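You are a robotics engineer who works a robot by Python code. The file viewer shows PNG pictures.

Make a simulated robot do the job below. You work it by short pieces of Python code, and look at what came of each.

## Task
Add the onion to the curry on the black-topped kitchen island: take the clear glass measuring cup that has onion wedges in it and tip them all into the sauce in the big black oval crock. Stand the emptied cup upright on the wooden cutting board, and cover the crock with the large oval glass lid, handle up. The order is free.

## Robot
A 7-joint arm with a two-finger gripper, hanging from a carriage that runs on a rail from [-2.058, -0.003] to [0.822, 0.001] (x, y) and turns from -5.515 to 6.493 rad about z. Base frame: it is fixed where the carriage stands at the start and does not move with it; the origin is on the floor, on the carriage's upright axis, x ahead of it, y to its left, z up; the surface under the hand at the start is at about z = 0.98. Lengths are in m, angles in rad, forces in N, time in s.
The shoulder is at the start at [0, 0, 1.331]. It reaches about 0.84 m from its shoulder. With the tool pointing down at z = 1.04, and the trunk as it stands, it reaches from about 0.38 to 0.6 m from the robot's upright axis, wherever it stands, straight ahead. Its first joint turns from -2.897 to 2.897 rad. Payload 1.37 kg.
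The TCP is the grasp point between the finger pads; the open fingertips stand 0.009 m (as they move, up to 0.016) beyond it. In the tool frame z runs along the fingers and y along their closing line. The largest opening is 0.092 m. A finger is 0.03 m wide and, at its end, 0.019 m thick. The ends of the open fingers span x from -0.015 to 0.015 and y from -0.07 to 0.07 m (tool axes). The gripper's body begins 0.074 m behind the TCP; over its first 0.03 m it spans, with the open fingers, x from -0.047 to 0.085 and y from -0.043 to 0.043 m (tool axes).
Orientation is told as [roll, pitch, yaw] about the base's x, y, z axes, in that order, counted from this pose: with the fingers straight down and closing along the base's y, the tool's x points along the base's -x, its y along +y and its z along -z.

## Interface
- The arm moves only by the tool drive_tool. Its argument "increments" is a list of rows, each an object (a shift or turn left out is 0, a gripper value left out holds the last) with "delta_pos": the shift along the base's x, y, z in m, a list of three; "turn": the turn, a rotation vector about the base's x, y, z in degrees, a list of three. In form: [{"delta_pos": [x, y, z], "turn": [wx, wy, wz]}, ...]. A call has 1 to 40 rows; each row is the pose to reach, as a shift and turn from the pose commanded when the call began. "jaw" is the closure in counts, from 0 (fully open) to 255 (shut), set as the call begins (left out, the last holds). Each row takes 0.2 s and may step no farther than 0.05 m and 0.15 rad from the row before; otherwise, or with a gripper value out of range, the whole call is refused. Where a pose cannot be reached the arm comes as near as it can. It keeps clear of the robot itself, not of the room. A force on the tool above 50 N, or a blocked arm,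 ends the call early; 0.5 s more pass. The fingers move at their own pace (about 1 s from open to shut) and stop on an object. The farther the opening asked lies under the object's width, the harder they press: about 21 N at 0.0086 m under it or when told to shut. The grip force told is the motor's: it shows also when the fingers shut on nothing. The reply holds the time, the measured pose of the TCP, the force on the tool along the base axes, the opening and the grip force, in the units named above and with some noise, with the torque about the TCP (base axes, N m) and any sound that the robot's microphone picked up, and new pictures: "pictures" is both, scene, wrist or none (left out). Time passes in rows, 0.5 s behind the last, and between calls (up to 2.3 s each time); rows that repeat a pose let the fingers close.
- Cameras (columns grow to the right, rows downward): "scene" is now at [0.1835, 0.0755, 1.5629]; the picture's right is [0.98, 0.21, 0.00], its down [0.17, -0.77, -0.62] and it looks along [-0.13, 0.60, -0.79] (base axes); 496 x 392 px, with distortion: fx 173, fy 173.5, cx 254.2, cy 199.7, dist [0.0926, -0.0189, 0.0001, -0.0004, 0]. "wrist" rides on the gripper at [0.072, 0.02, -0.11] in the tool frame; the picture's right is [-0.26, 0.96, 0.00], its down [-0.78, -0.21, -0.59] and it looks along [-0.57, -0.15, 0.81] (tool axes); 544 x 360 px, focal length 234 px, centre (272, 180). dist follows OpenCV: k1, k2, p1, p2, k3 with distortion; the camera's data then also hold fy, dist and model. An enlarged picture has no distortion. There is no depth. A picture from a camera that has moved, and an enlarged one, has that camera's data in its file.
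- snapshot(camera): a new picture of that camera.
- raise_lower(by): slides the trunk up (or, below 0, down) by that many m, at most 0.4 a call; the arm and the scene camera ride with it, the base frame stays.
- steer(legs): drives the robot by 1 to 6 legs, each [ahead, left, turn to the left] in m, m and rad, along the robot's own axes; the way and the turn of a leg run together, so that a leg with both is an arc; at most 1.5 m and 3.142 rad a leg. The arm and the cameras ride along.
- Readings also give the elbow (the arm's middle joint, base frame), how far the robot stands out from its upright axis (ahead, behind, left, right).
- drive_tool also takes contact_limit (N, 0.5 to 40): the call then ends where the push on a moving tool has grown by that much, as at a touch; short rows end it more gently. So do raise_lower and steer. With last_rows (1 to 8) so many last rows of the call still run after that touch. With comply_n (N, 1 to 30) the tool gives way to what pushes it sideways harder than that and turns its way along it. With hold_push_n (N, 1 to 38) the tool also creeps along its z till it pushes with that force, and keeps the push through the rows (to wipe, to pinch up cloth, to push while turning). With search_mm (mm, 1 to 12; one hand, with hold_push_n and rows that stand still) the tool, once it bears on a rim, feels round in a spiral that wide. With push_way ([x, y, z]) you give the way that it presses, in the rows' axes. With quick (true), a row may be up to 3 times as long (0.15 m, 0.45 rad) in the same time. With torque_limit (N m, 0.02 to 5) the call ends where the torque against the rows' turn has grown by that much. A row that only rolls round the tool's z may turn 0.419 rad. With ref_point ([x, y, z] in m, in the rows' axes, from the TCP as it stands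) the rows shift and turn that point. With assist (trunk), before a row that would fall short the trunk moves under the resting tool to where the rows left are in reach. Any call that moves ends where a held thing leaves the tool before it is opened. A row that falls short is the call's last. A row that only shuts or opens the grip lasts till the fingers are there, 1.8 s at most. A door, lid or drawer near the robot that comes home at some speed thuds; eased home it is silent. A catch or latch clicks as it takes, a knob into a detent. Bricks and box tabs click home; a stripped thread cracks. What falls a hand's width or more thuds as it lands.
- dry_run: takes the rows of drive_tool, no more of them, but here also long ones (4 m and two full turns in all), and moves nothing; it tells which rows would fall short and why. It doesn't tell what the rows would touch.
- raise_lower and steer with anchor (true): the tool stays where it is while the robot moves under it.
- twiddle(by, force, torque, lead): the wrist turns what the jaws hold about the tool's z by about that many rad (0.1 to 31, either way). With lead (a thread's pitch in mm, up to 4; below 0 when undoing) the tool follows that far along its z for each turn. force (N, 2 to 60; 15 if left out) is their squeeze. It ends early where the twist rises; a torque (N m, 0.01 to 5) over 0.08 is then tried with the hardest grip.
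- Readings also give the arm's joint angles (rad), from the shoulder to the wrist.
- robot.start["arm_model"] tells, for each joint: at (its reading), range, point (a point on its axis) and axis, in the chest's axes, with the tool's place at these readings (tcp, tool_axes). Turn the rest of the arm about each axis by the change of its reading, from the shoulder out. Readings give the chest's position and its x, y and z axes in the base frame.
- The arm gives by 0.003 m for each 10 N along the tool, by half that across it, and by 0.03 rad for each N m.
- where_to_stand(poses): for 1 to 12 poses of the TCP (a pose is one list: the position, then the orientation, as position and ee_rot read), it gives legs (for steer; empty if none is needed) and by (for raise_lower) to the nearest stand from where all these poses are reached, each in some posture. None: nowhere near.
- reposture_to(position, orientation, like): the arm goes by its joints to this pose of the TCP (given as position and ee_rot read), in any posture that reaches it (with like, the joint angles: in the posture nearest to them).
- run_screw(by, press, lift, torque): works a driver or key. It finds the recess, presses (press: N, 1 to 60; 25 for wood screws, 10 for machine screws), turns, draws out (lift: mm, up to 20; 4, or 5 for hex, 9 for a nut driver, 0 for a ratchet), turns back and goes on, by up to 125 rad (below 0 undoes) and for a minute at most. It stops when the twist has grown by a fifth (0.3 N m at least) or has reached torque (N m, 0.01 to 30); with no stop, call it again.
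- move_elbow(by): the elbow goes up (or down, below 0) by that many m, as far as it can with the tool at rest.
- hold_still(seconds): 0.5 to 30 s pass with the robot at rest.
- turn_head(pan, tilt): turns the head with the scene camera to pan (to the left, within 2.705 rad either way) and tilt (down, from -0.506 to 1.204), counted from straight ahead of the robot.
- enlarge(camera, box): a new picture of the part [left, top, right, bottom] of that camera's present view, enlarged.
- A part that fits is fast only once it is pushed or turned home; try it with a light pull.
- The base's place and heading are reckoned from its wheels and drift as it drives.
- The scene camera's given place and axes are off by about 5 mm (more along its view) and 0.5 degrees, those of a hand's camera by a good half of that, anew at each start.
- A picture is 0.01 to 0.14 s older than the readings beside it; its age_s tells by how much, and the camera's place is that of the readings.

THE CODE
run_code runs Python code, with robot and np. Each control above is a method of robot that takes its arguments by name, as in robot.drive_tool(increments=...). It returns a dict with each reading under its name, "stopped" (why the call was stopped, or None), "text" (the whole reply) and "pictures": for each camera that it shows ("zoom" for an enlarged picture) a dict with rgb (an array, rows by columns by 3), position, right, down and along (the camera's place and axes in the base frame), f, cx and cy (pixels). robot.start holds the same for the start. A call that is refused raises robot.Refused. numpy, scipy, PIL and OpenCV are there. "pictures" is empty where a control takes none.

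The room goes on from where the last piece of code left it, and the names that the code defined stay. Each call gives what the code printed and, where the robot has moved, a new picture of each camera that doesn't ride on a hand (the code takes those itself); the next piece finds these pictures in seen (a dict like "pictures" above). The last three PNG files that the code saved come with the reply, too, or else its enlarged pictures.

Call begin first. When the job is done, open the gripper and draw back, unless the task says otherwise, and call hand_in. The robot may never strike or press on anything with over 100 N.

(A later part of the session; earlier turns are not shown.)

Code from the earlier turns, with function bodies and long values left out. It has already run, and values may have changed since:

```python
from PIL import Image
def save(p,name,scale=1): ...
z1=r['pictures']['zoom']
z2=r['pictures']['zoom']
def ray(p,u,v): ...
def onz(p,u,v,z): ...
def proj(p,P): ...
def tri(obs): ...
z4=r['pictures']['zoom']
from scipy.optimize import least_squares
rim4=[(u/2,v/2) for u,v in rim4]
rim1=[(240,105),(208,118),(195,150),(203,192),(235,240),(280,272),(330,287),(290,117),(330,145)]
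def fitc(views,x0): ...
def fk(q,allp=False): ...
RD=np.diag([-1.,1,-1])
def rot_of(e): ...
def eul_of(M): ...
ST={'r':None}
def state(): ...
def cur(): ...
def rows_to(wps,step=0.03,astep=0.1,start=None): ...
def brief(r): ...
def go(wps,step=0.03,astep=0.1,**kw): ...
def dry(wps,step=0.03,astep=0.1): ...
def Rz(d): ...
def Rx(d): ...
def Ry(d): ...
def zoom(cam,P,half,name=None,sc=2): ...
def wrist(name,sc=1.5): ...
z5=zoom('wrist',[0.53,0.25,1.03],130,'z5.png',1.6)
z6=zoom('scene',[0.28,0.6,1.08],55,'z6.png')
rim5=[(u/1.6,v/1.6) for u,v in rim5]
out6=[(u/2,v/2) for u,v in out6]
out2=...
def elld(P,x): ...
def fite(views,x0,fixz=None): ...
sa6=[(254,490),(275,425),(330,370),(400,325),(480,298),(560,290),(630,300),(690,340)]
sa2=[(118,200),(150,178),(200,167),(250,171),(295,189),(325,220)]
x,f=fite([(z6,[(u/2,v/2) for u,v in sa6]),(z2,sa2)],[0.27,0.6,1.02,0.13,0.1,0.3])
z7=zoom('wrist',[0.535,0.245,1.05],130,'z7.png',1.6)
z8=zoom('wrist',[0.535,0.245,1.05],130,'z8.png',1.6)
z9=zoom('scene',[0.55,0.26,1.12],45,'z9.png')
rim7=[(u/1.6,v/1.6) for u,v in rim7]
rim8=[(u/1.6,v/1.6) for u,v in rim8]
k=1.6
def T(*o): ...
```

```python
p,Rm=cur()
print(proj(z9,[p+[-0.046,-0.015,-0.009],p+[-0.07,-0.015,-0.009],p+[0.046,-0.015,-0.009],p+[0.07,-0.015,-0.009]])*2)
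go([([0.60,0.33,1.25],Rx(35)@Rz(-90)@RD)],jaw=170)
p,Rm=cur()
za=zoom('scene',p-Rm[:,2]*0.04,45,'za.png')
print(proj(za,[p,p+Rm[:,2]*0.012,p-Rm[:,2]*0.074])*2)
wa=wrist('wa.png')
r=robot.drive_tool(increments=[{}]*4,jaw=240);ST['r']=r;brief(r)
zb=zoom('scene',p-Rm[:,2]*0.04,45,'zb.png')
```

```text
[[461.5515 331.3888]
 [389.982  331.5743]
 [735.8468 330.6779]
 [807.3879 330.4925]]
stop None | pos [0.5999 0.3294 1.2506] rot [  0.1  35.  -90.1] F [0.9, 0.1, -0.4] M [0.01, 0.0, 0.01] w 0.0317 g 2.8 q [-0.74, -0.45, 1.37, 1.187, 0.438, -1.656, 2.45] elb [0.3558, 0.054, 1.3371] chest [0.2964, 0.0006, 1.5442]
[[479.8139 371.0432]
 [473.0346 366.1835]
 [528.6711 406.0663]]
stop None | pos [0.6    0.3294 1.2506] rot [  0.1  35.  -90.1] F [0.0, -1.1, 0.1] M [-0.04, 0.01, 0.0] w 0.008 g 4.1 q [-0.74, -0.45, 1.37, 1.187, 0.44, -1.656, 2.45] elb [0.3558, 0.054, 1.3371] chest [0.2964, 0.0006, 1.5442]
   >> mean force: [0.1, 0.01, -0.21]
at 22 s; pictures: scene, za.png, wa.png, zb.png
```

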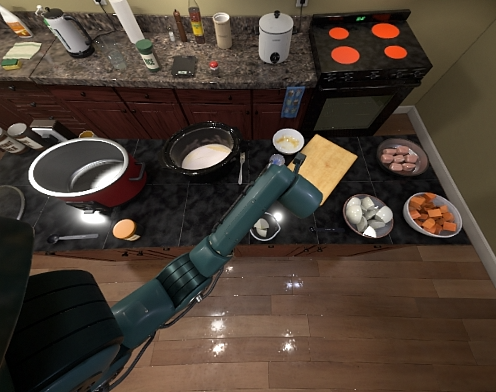

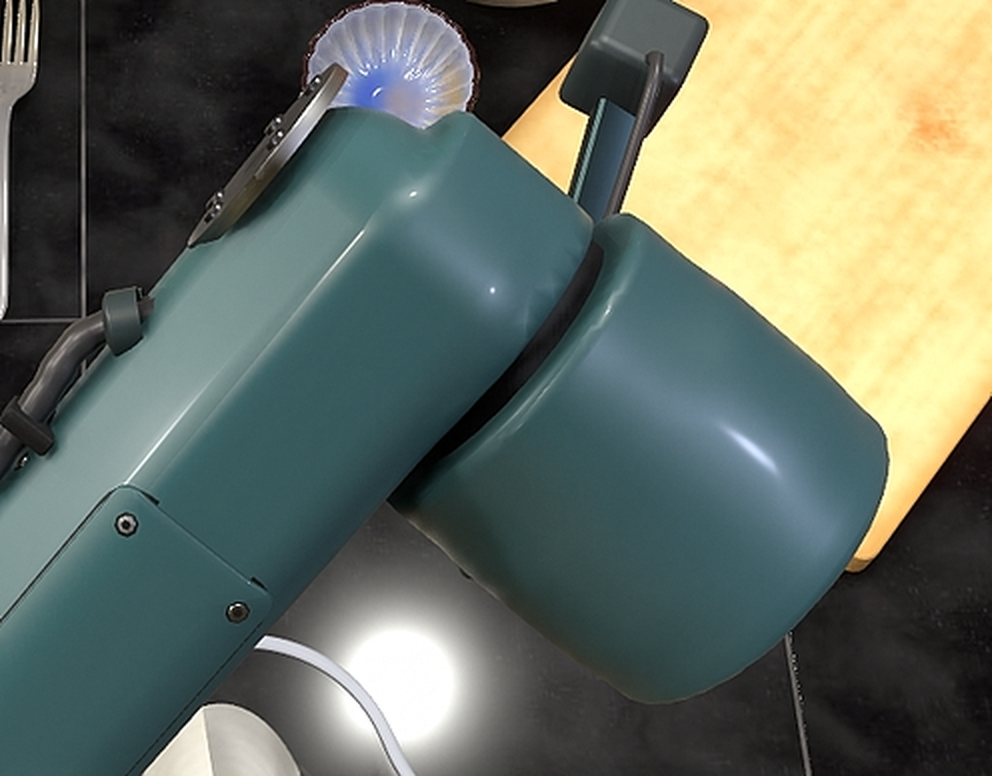

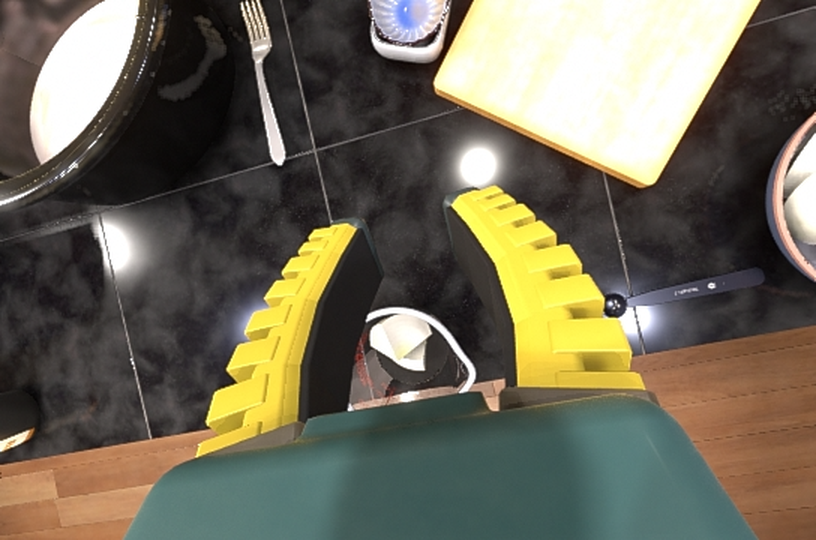

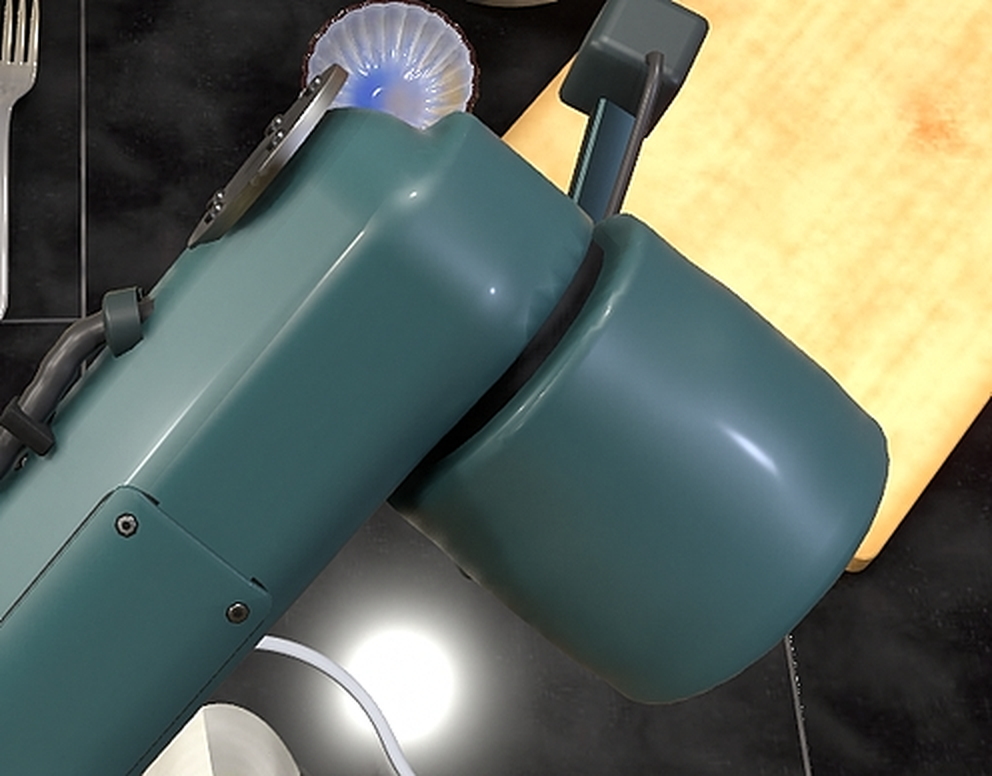

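```python
Rt=Rz(25)@Rx(15)@Ry(-85)@RD
dry([([0.76,0.36,1.36],Rt)])
go([([0.76,0.36,1.36],Rt)])
p,Rm=cur()
zb=zoom('scene',p-Rm[:,2]*0.04,42,'zb.png')
print(proj(zb,[p,p+Rm[:,2]*0.012,p-Rm[:,2]*0.074,p+Rm[:,1]*0.02])*2)
wb=wrist('wb.png')
```

```text
every row is in reach
stop None | pos [0.7594 0.3601 1.3595] rot [ 71.3 -74.1 -45.8] F [0.6, 0.6, 0.2] M [-0.02, 0.01, 0.01] w 0.008 g 3.2 q [-0.878, -0.281, 1.023, 1.042, -0.967, -0.511, 1.203] elb [0.3561, 0.0646, 1.3021] chest [0.2964, 0.0006, 1.5442]
[[649.4299 343.8413]
 [687.7238 328.1246]
 [401.9736 445.4028]
 [609.2625 269.3609]]
at 27 s; pictures: scene, zb.png, wb.png
```

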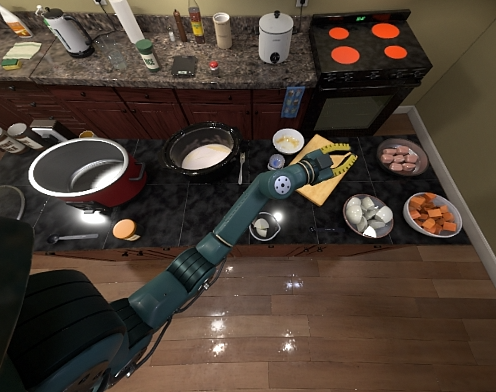

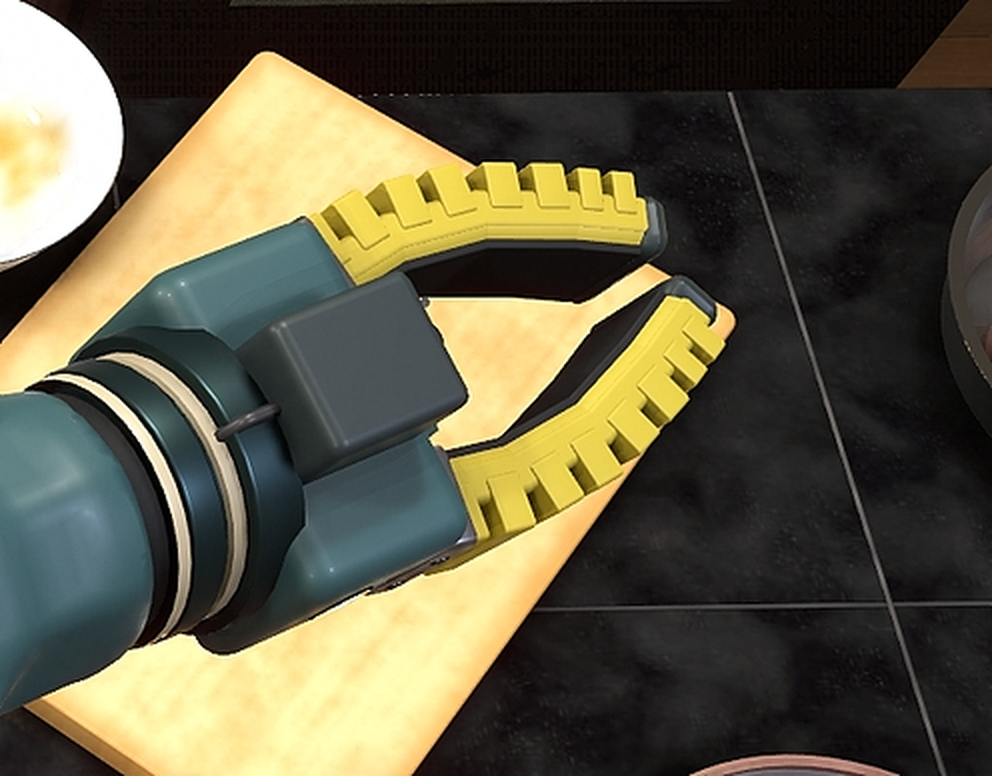

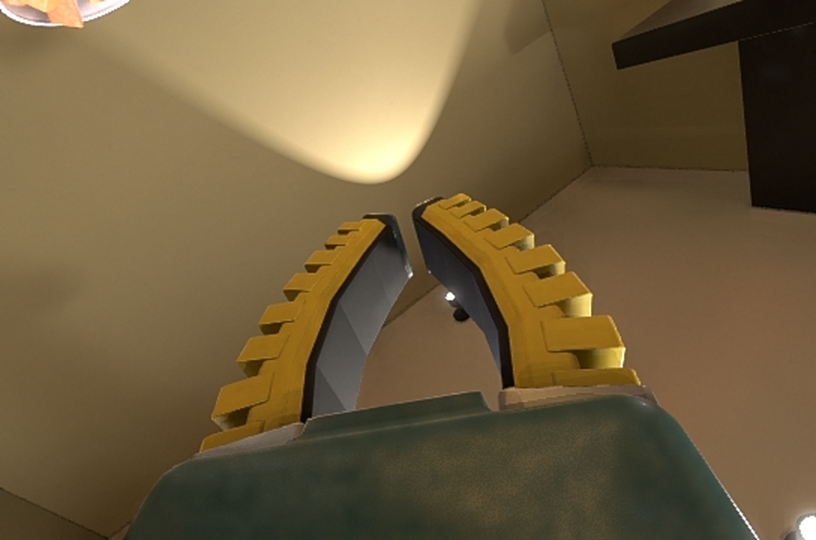

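```python
Rt=Rz(-100)@RD
go([([0.60,0.34,1.24],Rt)],jaw=0)
wp=[([0.47,0.36,1.2],Rt),([0.47,0.345,1.07],Rt)]
dry(wp)
go(wp)
zc=zoom('wrist',[0.47,0.25,1.045],95,'zc.png',1.8)
wc=wrist('wc.png')
```

```text
stop None | pos [0.6016 0.3404 1.2416] rot [  0.2   0.  -99.9] F [0.5, 0.5, 0.1] M [0.02, 0.02, -0.02] w 0.0922 g 0.1 q [-0.979, 0.059, 1.248, 0.67, -0.003, -1.976, 2.717] elb [0.3945, 0.1402, 1.382] chest [0.2964, 0.0006, 1.5442]
every row is in reach
stop None | pos [0.4692 0.3445 1.071 ] rot [ -0.2  -0.2 -99.8] F [-0.6, -0.3, 1.0] M [-0.01, 0.01, 0.0] w 0.0922 g 0.1 q [-1.267, -0.41, 1.536, 0.356, 0.002, -1.485, 3.005] elb [0.3253, 0.0921, 1.357] chest [0.2961, -0.0003, 1.5337]
at 35 s; pictures: scene, zc.png, wc.png
```

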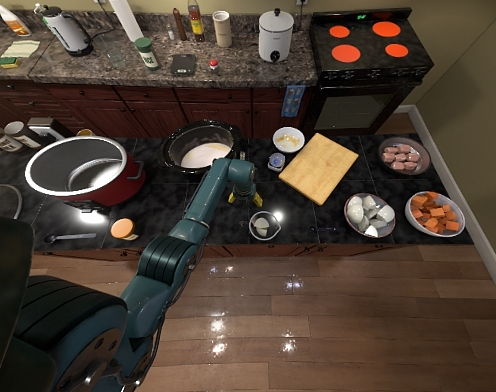

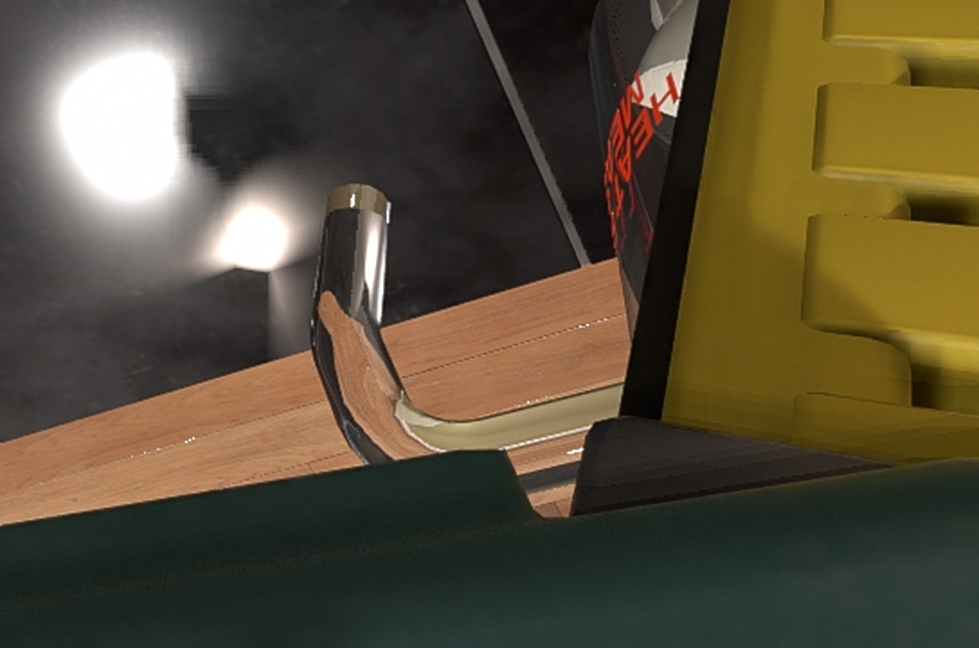

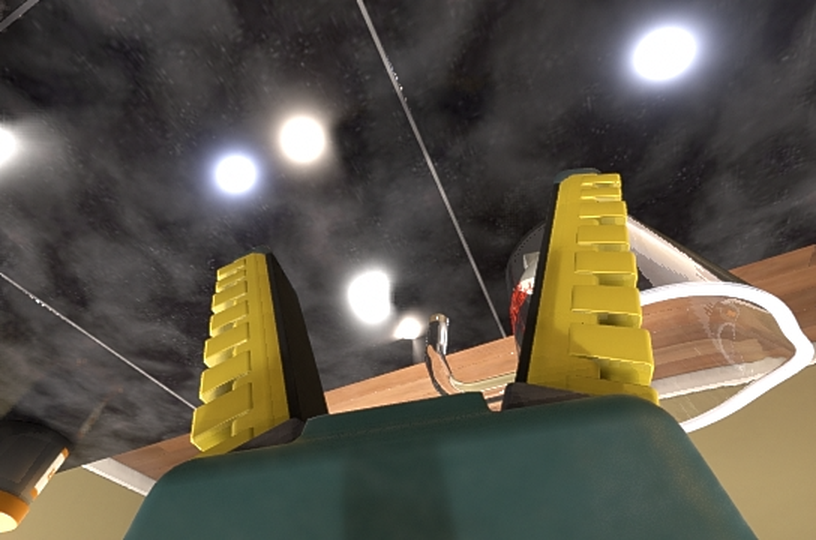

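```python
CUP=np.array([0.5429,0.2369,0.98]); HA=np.radians(169.7); hdir=np.array([np.cos(HA),np.sin(HA),0]); hn=np.array([-hdir[1],hdir[0],0])
def onplane(p,u,v,P0,n):
    o,d=ray(p,u,v); return o+d*((P0-o)@n)/(d@n)
def prof(p,pts,k,off=0):
    for u,v in pts:
        P=onplane(p,u/k,v/k,CUP+hn*off,hn); print((u,v),'r=%.4f z=%.4f'%((P-CUP)@hdir,P[2]))
prof(zc,[(358,200),(328,205),(390,208),(318,280),(311,335),(325,390),(345,440),(368,463),(382,320),(400,385),(440,420),(600,420)],1.8)
go([([0.50,0.335,1.12],Rt)])
zd=zoom('wrist',[0.49,0.25,1.045],110,'zd.png',1.8)
print(tri([(zc,358/1.8,198/1.8),(z8,220/1.6,268/1.6)]))
```

```text
(358, 200) r=0.0943 z=1.0095
(328, 205) r=0.1003 z=1.0094
(390, 208) r=0.0883 z=1.0133
(318, 280) r=0.1031 z=1.0282
(311, 335) r=0.1049 z=1.0405
(325, 390) r=0.1030 z=1.0526
(345, 440) r=0.1002 z=1.0628
(368, 463) r=0.0968 z=1.0675
(382, 320) r=0.0922 z=1.0399
(400, 385) r=0.0904 z=1.0540
(440, 420) r=0.0847 z=1.0618
(600, 420) r=0.0605 z=1.0662
stop None | pos [0.4994 0.3345 1.1188] rot [  -0.1    0.  -100.3] F [-0.3, -0.1, 0.9] M [0.0, 0.0, 0.0] w 0.0922 g 0.0 q [-1.185, -0.435, 1.634, 0.48, 0.002, -1.679, 2.932] elb [0.3323, 0.0885, 1.3448] chest [0.2974, -0.0, 1.5107]
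(array([0.4506, 0.2568, 1.0131]), [0.0008663076461298898, 0.000866307646129846])
at 36 s; pictures: scene, zd.png
```

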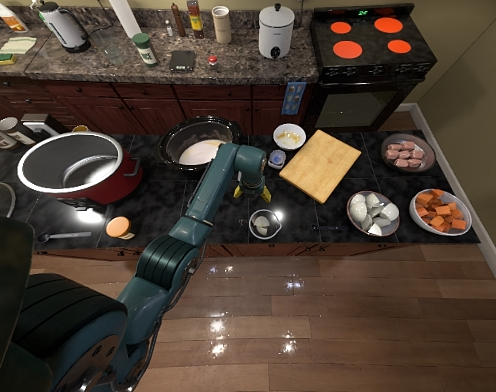

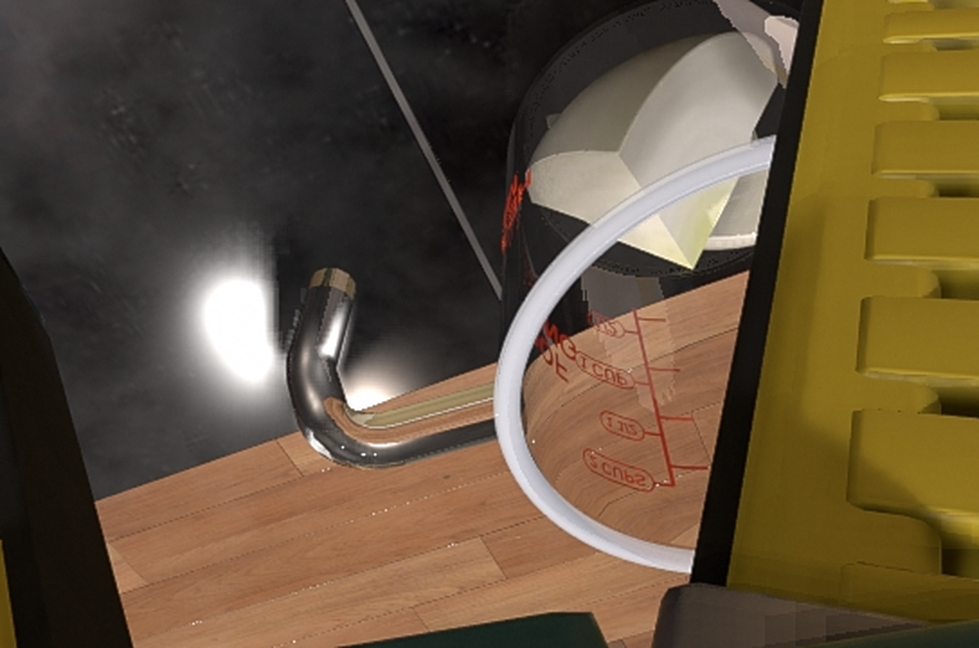

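```python
prof(zd,[(330,282),(288,370),(296,420),(325,455),(375,468),(495,440),(496,400),(523,400)],1.8)
print('end',tri([(zc,358/1.8,198/1.8),(z8,220/1.6,268/1.6),(zd,331/1.8,281/1.8)]))
go([([0.50,0.335,1.22],Rt),([0.55,0.30,1.22],Rz(0)@RD)])
r=robot.steer(legs=[[-0.15,0,0]]);ST['r']=r;brief(r);print(r['robot x, y, heading'])
HA=np.radians(169.0); hdir=np.array([np.cos(HA),np.sin(HA),0]); hn=np.array([-hdir[1],hdir[0],0]); UP=np.array([0,0,1.])
be=np.radians(11)
zg=-np.sin(be)*hdir-np.cos(be)*UP; yg=np.cos(be)*hdir-np.sin(be)*UP; xg=np.cross(yg,zg)
Rg=np.stack([xg,yg,zg],1); print(np.degrees(eul_of(Rg)))
Pg=CUP+hdir*0.078+UP*(1.048-0.98); print(Pg)
dry([(Pg-zg*0.12,Rg),(Pg,Rg)])
go([(Pg-zg*0.09,Rg)],jaw=36)
we=wrist('we.png',1.8)
```

```text
(330, 282) r=0.0959 z=1.0102
(288, 370) r=0.1053 z=1.0418
(296, 420) r=0.1022 z=1.0595
(325, 455) r=0.0947 z=1.0720
(375, 468) r=0.0834 z=1.0784
(495, 440) r=0.0575 z=1.0768
(496, 400) r=0.0562 z=1.0654
(523, 400) r=0.0504 z=1.0669
end (array([0.4505, 0.2566, 1.0132]), [0.0010751421479709372, 0.000660867233592839, 0.000426286331515516])
stop None | pos [0.5502 0.3007 1.2173] rot [0.5 0.3 0.2] F [-0.2, 0.0, 0.3] M [-0.02, 0.01, 0.01] w 0.0922 g 0.0 q [-1.021, -0.349, 1.648, 0.686, 0.009, -1.981, 1.021] elb [0.3506, 0.0927, 1.3548] chest [0.2974, -0.0, 1.5107]
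stop None | pos [0.4001 0.301  1.2174] rot [0.5 0.2 0.1] F [0.3, -0.3, 0.2] M [0.02, 0.01, 0.04] w 0.0922 g 0.0 q [-1.023, -0.349, 1.648, 0.686, 0.009, -1.981, 1.025] elb [0.2055, 0.0934, 1.3572] chest [0.1486, -0.0002, 1.5108]
[0.1468, 0.0009, 0.003]
[-11.   0.  79.]
[0.4663 0.2518 1.048 ]
every row is in reach
stop None | pos [0.4515 0.2541 1.1376] rot [-10.8   0.1  79. ] F [0.6, -0.2, 0.0] M [0.0, -0.02, -0.05] w 0.0791 g 0.9 q [-0.948, -0.508, 1.532, 0.744, -0.173, -1.688, -0.459] elb [0.1922, 0.0598, 1.3238] chest [0.1479, -0.0, 1.5106]
at 46 s; pictures: scene, we.png
```

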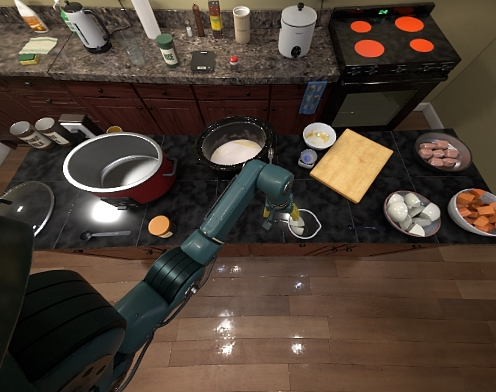

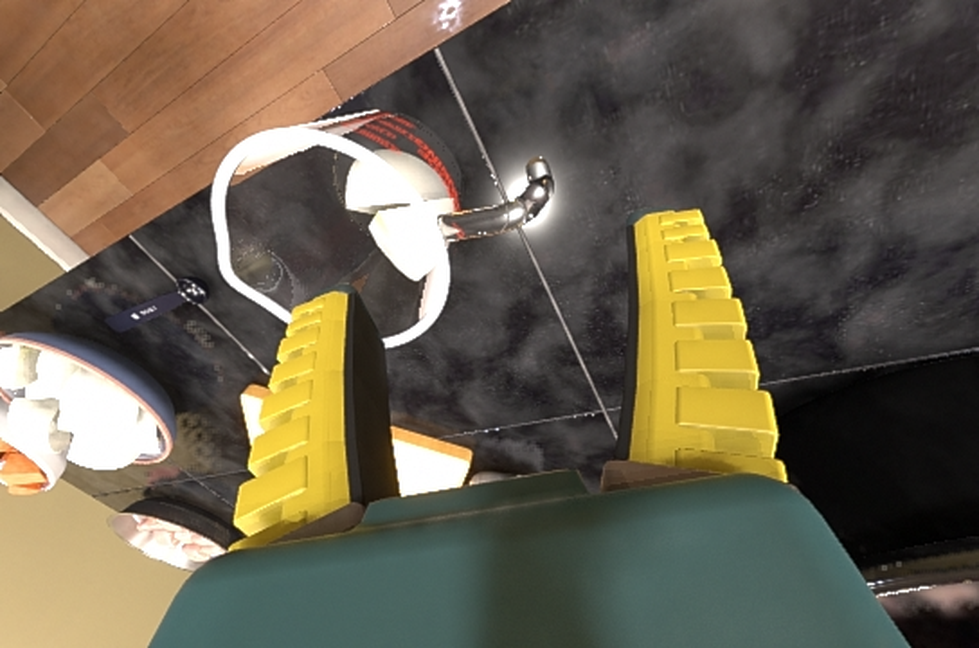

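```python
from PIL import ImageDraw
def overlay(p,sets,name,sc=1.8):
    im=Image.fromarray(np.asarray(p['rgb']).astype(np.uint8)); im=im.resize((int(im.width*sc),int(im.height*sc)),Image.LANCZOS); d=ImageDraw.Draw(im)
    for P,c in sets:
        for u,v in (proj(p,P)+0.0)*sc: d.ellipse([u-1.5,v-1.5,u+1.5,v+1.5],fill=c)
    im.save(name)
def cupmodel():
    a=np.linspace(0,2*np.pi,60)
    rim=CUP+np.stack([0.0565*np.cos(a),0.0565*np.sin(a),0*a+0.096],1)
    base=CUP+np.stack([0.042*np.cos(a),0.042*np.sin(a),0*a+0.002],1)
    h=np.array([CUP+hdir*r_+UP*(z_-0.98) for r_,z_ in [(0.055,1.071),(0.07,1.071),(0.085,1.07),(0.095,1.061),(0.099,1.041),(0.097,1.025),(0.0945,1.012),(-0.0665,1.076)]])
    return rim,base,h
rim,base,h=cupmodel()
ze=zoom('wrist',CUP+hdir*0.03+UP*0.07,120)
overlay(ze,[(rim,'lime'),(base,'cyan'),(h,'red')],'ze.png')
```

```text
at 46 s; pictures: ze.png
```

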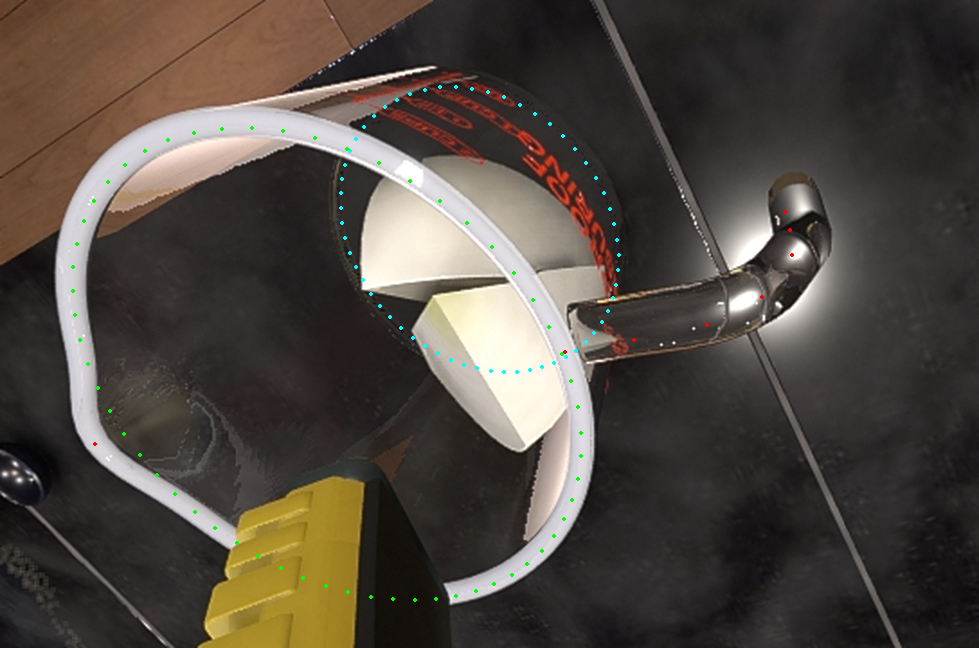

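```python
Pg=CUP+hdir*0.0785+UP*(1.047-0.98)+np.array([0,-0.001,0])
go([(Pg-zg*0.06,Rg)])
go([(Pg,Rg)],step=0.01,contact_limit=3)
wf=wrist('wf.png',1.8)
zf=zoom('scene',CUP+hdir*0.04+UP*0.08+[-0.007,0.014,0],42,'zf.png')
```

```text
stop None | pos [0.4549 0.2541 1.1038] rot [-11.3   0.1  79. ] F [-0.5, 0.5, -0.8] M [0.01, 0.0, 0.0] w 0.0791 g 1.2 q [-0.944, -0.492, 1.461, 0.717, -0.178, -1.602, -0.45] elb [0.1931, 0.0605, 1.3113] chest [0.1479, 0.0001, 1.5106]
stop None | pos [0.4643 0.251  1.0486] rot [-11.3   0.   79. ] F [0.5, -0.2, -0.6] M [0.0, -0.01, -0.02] w 0.0791 g 1.1 q [-0.916, -0.414, 1.318, 0.639, -0.176, -1.457, -0.45] elb [0.1984, 0.0643, 1.2985] chest [0.1479, 0.0001, 1.5106]
at 50 s; pictures: scene, wf.png, zf.png
```

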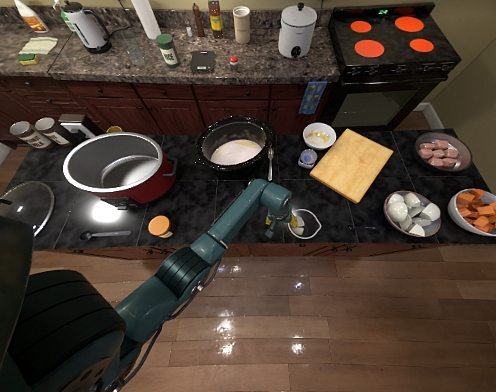

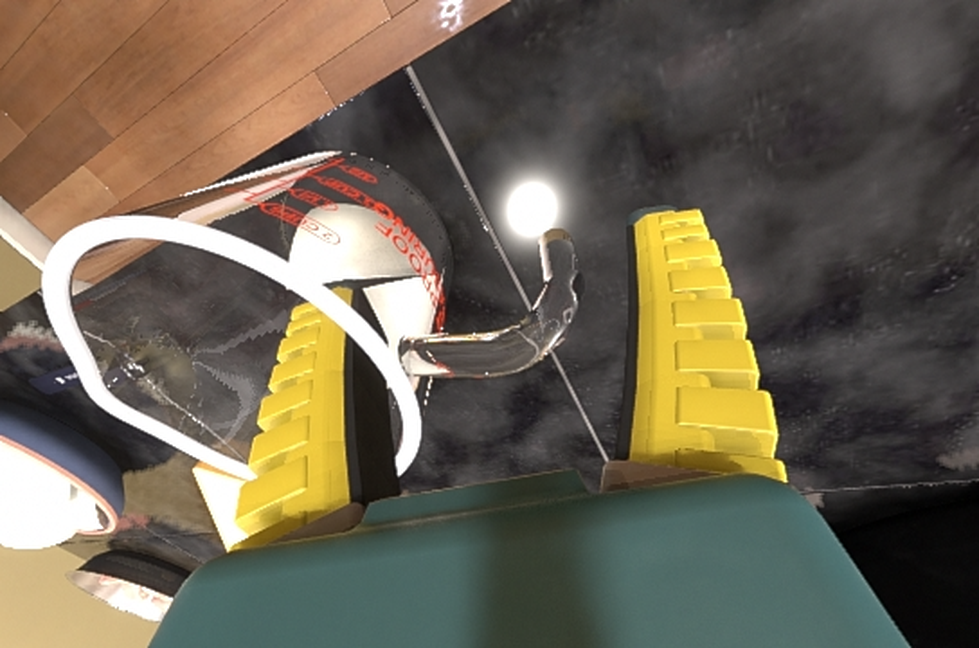

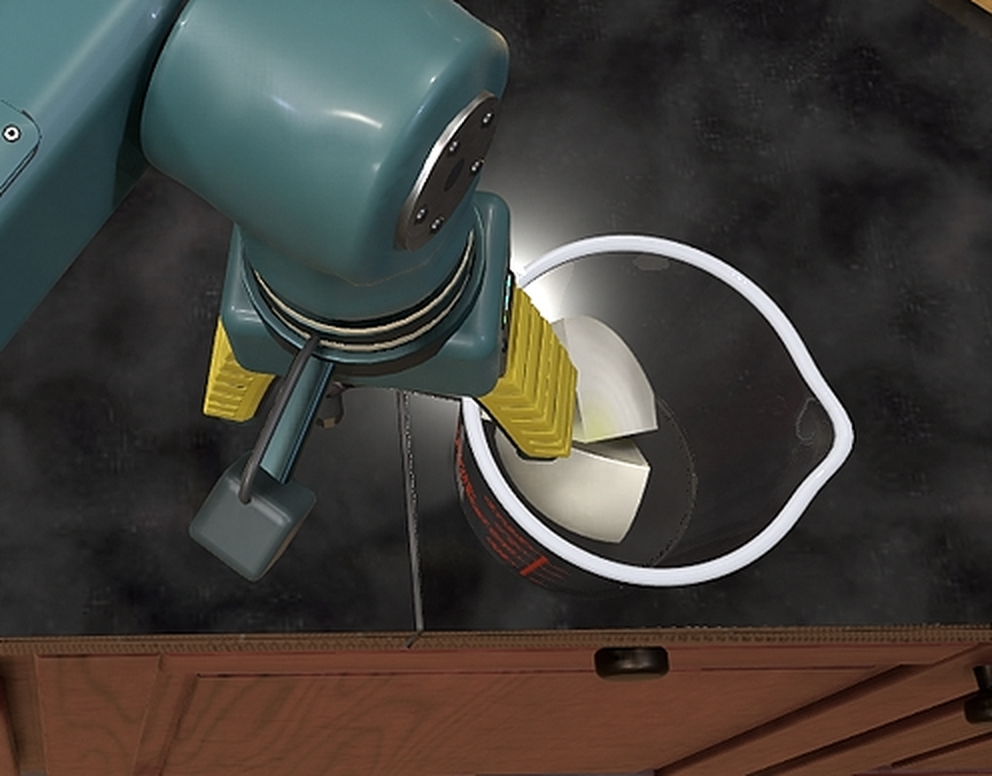

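```python
go([(Pg+[0.001,0,-0.001],Rg)],step=0.01)
def jaw(j,n=4):
    r=robot.drive_tool(increments=[{}]*n,jaw=j);ST['r']=r;brief(r);return r
jaw(85);jaw(105);jaw(130);jaw(255)
wg=wrist('wg.png',1.8)
zg_=zoom('scene',CUP+hdir*0.04+UP*0.08+[-0.007,0.014,0],42,'zg.png')
```

```text
stop None | pos [0.4666 0.2497 1.0443] rot [-10.7   0.1  79. ] F [-0.2, -0.4, -0.1] M [0.01, 0.03, 0.0] w 0.0791 g 1.0 q [-0.908, -0.394, 1.306, 0.625, -0.169, -1.454, -0.459] elb [0.1992, 0.0676, 1.3002] chest [0.1479, -0.0, 1.5106]
stop None | pos [0.467  0.2498 1.0445] rot [-10.6  -0.2  79. ] F [0.5, -1.1, -0.6] M [0.04, 0.08, -0.02] w 0.0626 g 1.4 q [-0.906, -0.398, 1.307, 0.628, -0.164, -1.452, -0.461] elb [0.1989, 0.0674, 1.2962] chest [0.148, -0.0, 1.5106]
   >> mean force: [0.84, -0.49, 0.07]
stop None | pos [0.4669 0.2499 1.0444] rot [-10.3  -0.2  79.1] F [-0.5, 0.5, -0.5] M [0.08, 0.2, 0.02] w 0.057 g 5.1 q [-0.902, -0.394, 1.307, 0.627, -0.159, -1.454, -0.466] elb [0.1989, 0.0674, 1.2962] chest [0.1479, 0.0001, 1.5106]
   >> mean force: [0.4, 0.3, -0.1]
stop None | pos [0.4668 0.25   1.0444] rot [-10.3  -0.1  79.2] F [0.5, -0.9, -0.6] M [0.05, 0.17, 0.0] w 0.056 g 18.5 q [-0.902, -0.393, 1.306, 0.627, -0.159, -1.456, -0.466] elb [0.1988, 0.0653, 1.2978] chest [0.1479, 0.0001, 1.5106]
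   >> mean force: [0.2, 0.36, -0.05]
stop None | pos [0.4667 0.25   1.0444] rot [-10.3  -0.1  79.1] F [0.4, 0.3, -1.4] M [0.09, 0.12, 0.0] w 0.056 g 18.1 q [-0.902, -0.393, 1.306, 0.627, -0.159, -1.456, -0.466] elb [0.1988, 0.0653, 1.2978] chest [0.1479, 0.0001, 1.5106]
   >> mean force: [0.39, 0.24, 0.03]
at 55 s; pictures: scene, wg.png, zg.png
```

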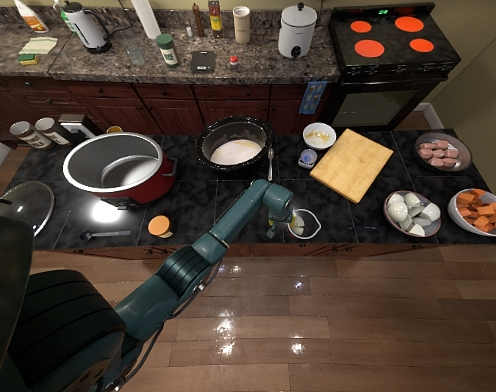

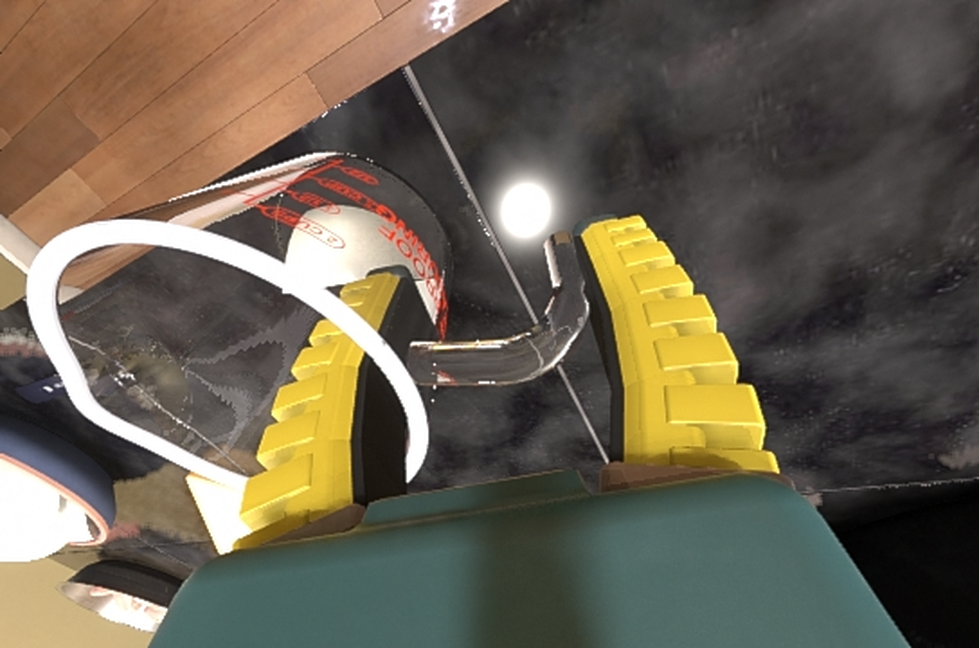

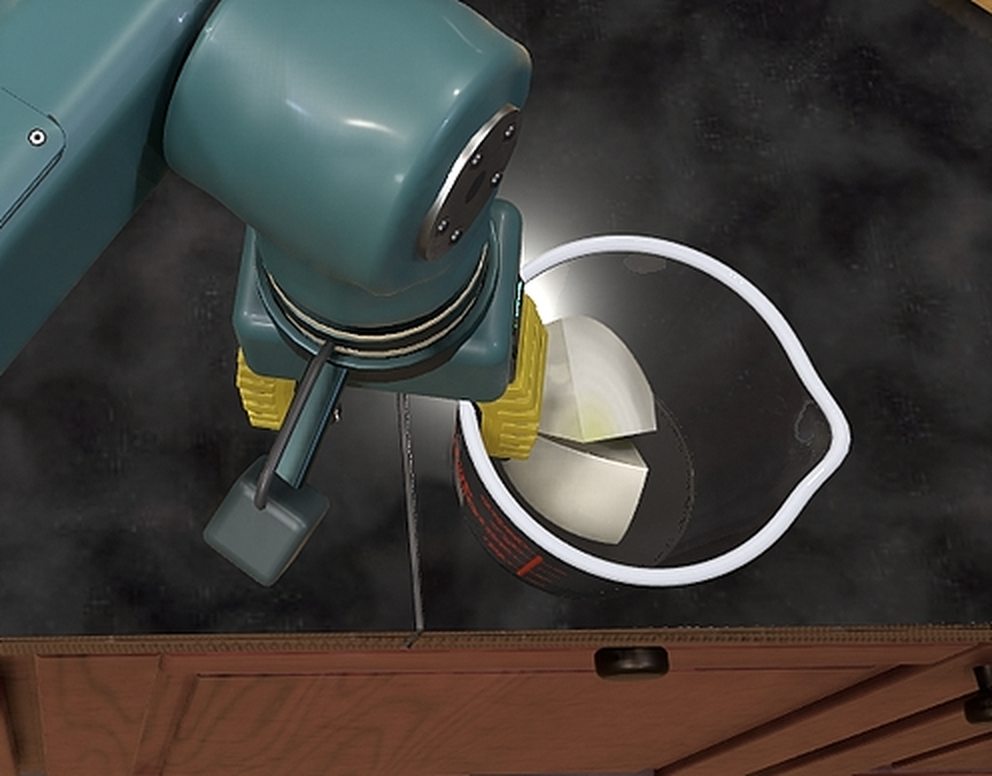

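```python
pg0,Rg0=cur()
def to_tool(P): return (np.atleast_2d(P)-pg0)@Rg0
rimT,baseT,hT=[to_tool(a) for a in cupmodel()]
def to_base(Pt,p=None,Rm=None):
    if p is None: p,Rm=cur()
    return Pt@Rm.T+p
go([(pg0+[0,0.003,0.02],Rg0)],step=0.004)
r=robot.hold_still(seconds=1.5);ST['r']=r;brief(r)
wh=wrist('wh.png',1.8)
overlay(wh,[(to_base(rimT),'lime'),(to_base(baseT),'cyan'),(to_base(hT),'red')],'wh.png')
overlay(wg,[(to_base(rimT,pg0,Rg0),'lime'),(to_base(baseT,pg0,Rg0),'cyan'),(to_base(hT,pg0,Rg0),'red')],'wg.png')
```

```text
stop None | pos [0.4666 0.2538 1.0666] rot [-10.6  -0.1  79. ] F [-3.1, 0.2, 1.4] M [0.08, 0.41, -0.03] w 0.0506 g 16.8 q [-0.909, -0.405, 1.347, 0.651, -0.164, -1.508, -0.468] elb [0.2009, 0.0688, 1.3028] chest [0.1477, 0.0001, 1.5106]
stop None | pos [0.4669 0.2538 1.0669] rot [-10.1  -0.2  79. ] F [-2.5, -1.4, 1.1] M [0.04, 0.34, -0.03] w 0.0473 g 20.9 q [-0.906, -0.4, 1.346, 0.648, -0.157, -1.511, -0.471] elb [0.1993, 0.0674, 1.3053] chest [0.1477, 0.0001, 1.5106]
   >> mean force: [-2.1, 0.32, 0.84]
at 59 s; pictures: scene, wh.png, wg.png
```

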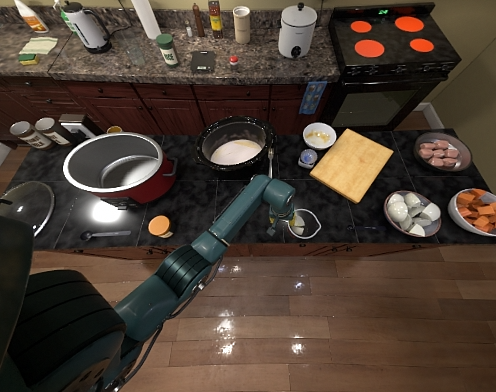

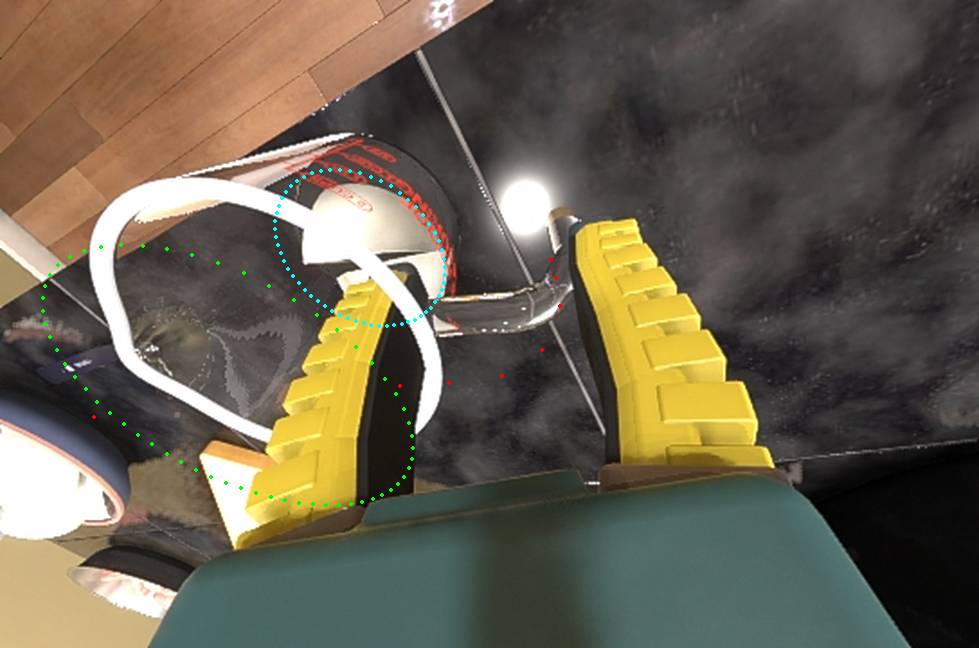

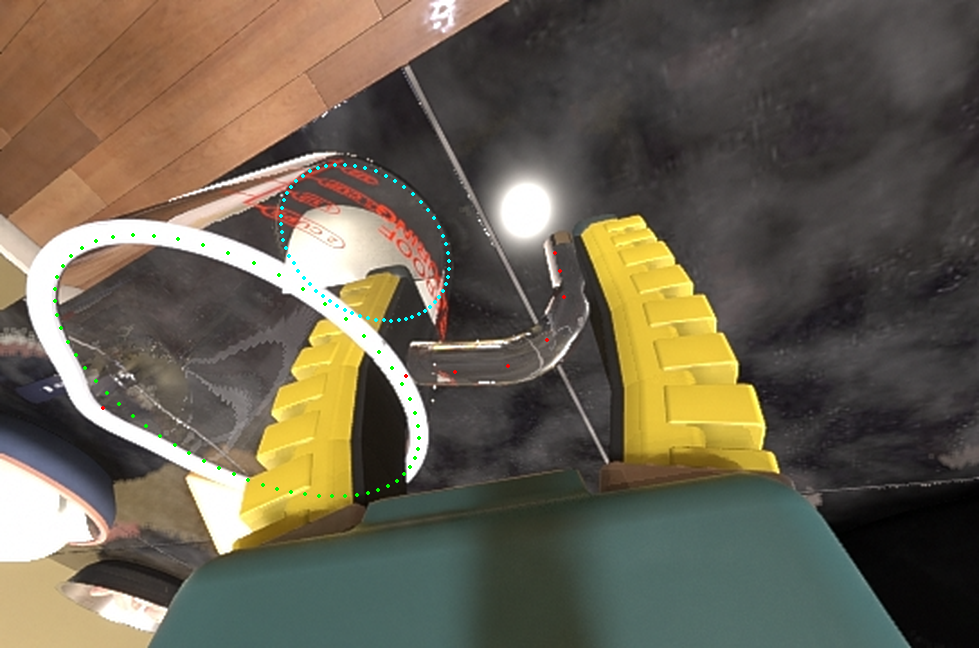

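```python
zi=zoom('scene',CUP+hdir*0.04+UP*0.08+[-0.007,0.014,0],42,'zi.png')
zj=zoom('wrist',CUP+hdir*0.05+UP*0.07,150)
rim,base,h=cupmodel()
overlay(zj,[(rim,'lime'),(base,'cyan'),(h,'red')],'zj.png')
r=robot.hold_still(seconds=1.5);ST['r']=r;brief(r)
```

```text
stop None | pos [0.4669 0.2538 1.0669] rot [-10.1  -0.1  79. ] F [-2.5, -0.3, 0.8] M [0.02, 0.34, -0.03] w 0.0473 g 20.7 q [-0.906, -0.4, 1.346, 0.648, -0.157, -1.511, -0.471] elb [0.1993, 0.0674, 1.3053] chest [0.1477, 0.0001, 1.5106]
   >> mean force: [-1.99, 0.15, 0.35]
at 60 s; pictures: scene, zi.png, zj.png
```

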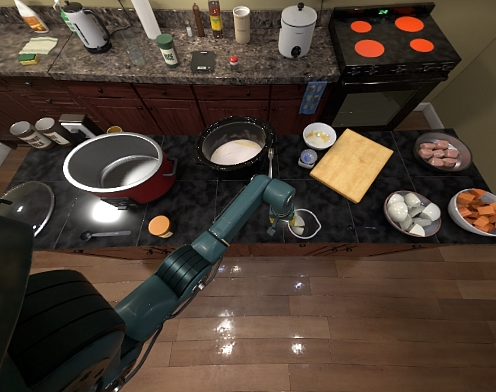

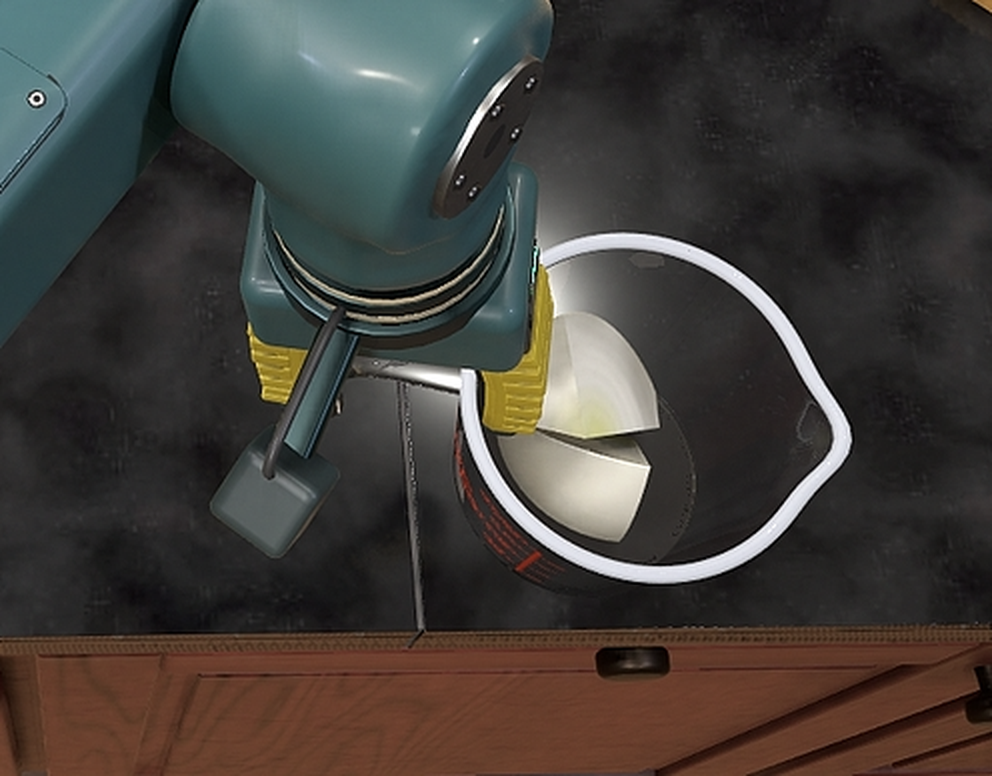

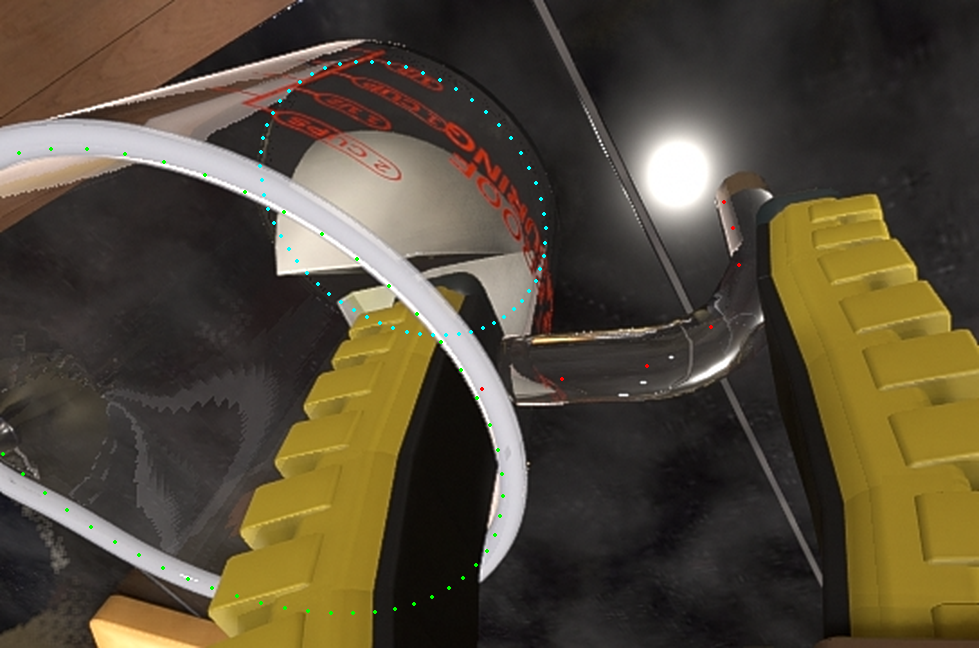

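```python
for i in range(3):
    r=robot.drive_tool(increments=[{'delta_pos':[0.0003,0,0.001]}]+[{'delta_pos':[0.0005,0,0.002]}]*5);ST['r']=r;brief(r)
zj=zoom('wrist',CUP+hdir*0.05+UP*0.07,150)
overlay(zj,[(rim,'lime'),(base,'cyan'),(h,'red')],'zj.png')
```

```text
stop None | pos [0.4671 0.2536 1.067 ] rot [-10.1  -0.1  79. ] F [-1.4, 0.6, -3.4] M [0.02, 0.41, -0.02] w 0.0473 g 21.4 q [-0.904, -0.398, 1.346, 0.648, -0.155, -1.513, -0.471] elb [0.1993, 0.0674, 1.3053] chest [0.1477, -0.0, 1.5106]
   >> mean force: [-1.33, 0.37, -1.83]
stop None | pos [0.4673 0.2529 1.0673] rot [-10.1  -0.1  79. ] F [0.2, -0.3, -4.8] M [-0.01, 0.36, 0.0] w 0.0466 g 20.8 q [-0.902, -0.4, 1.349, 0.649, -0.155, -1.517, -0.475] elb [0.2025, 0.0677, 1.3039] chest [0.1478, -0.0, 1.5106]
   >> mean force: [0.0, 0.2, -5.51]
stop None | pos [0.4689 0.2541 1.0708] rot [-10.   -0.2  79. ] F [0.1, -0.8, -6.0] M [0.05, 0.4, 0.02] w 0.0466 g 20.0 q [-0.902, -0.396, 1.353, 0.651, -0.154, -1.522, -0.476] elb [0.2015, 0.0684, 1.3056] chest [0.1477, -0.0, 1.5106]
   >> mean force: [0.14, -0.06, -5.59]
at 64 s; pictures: scene, zj.png
```

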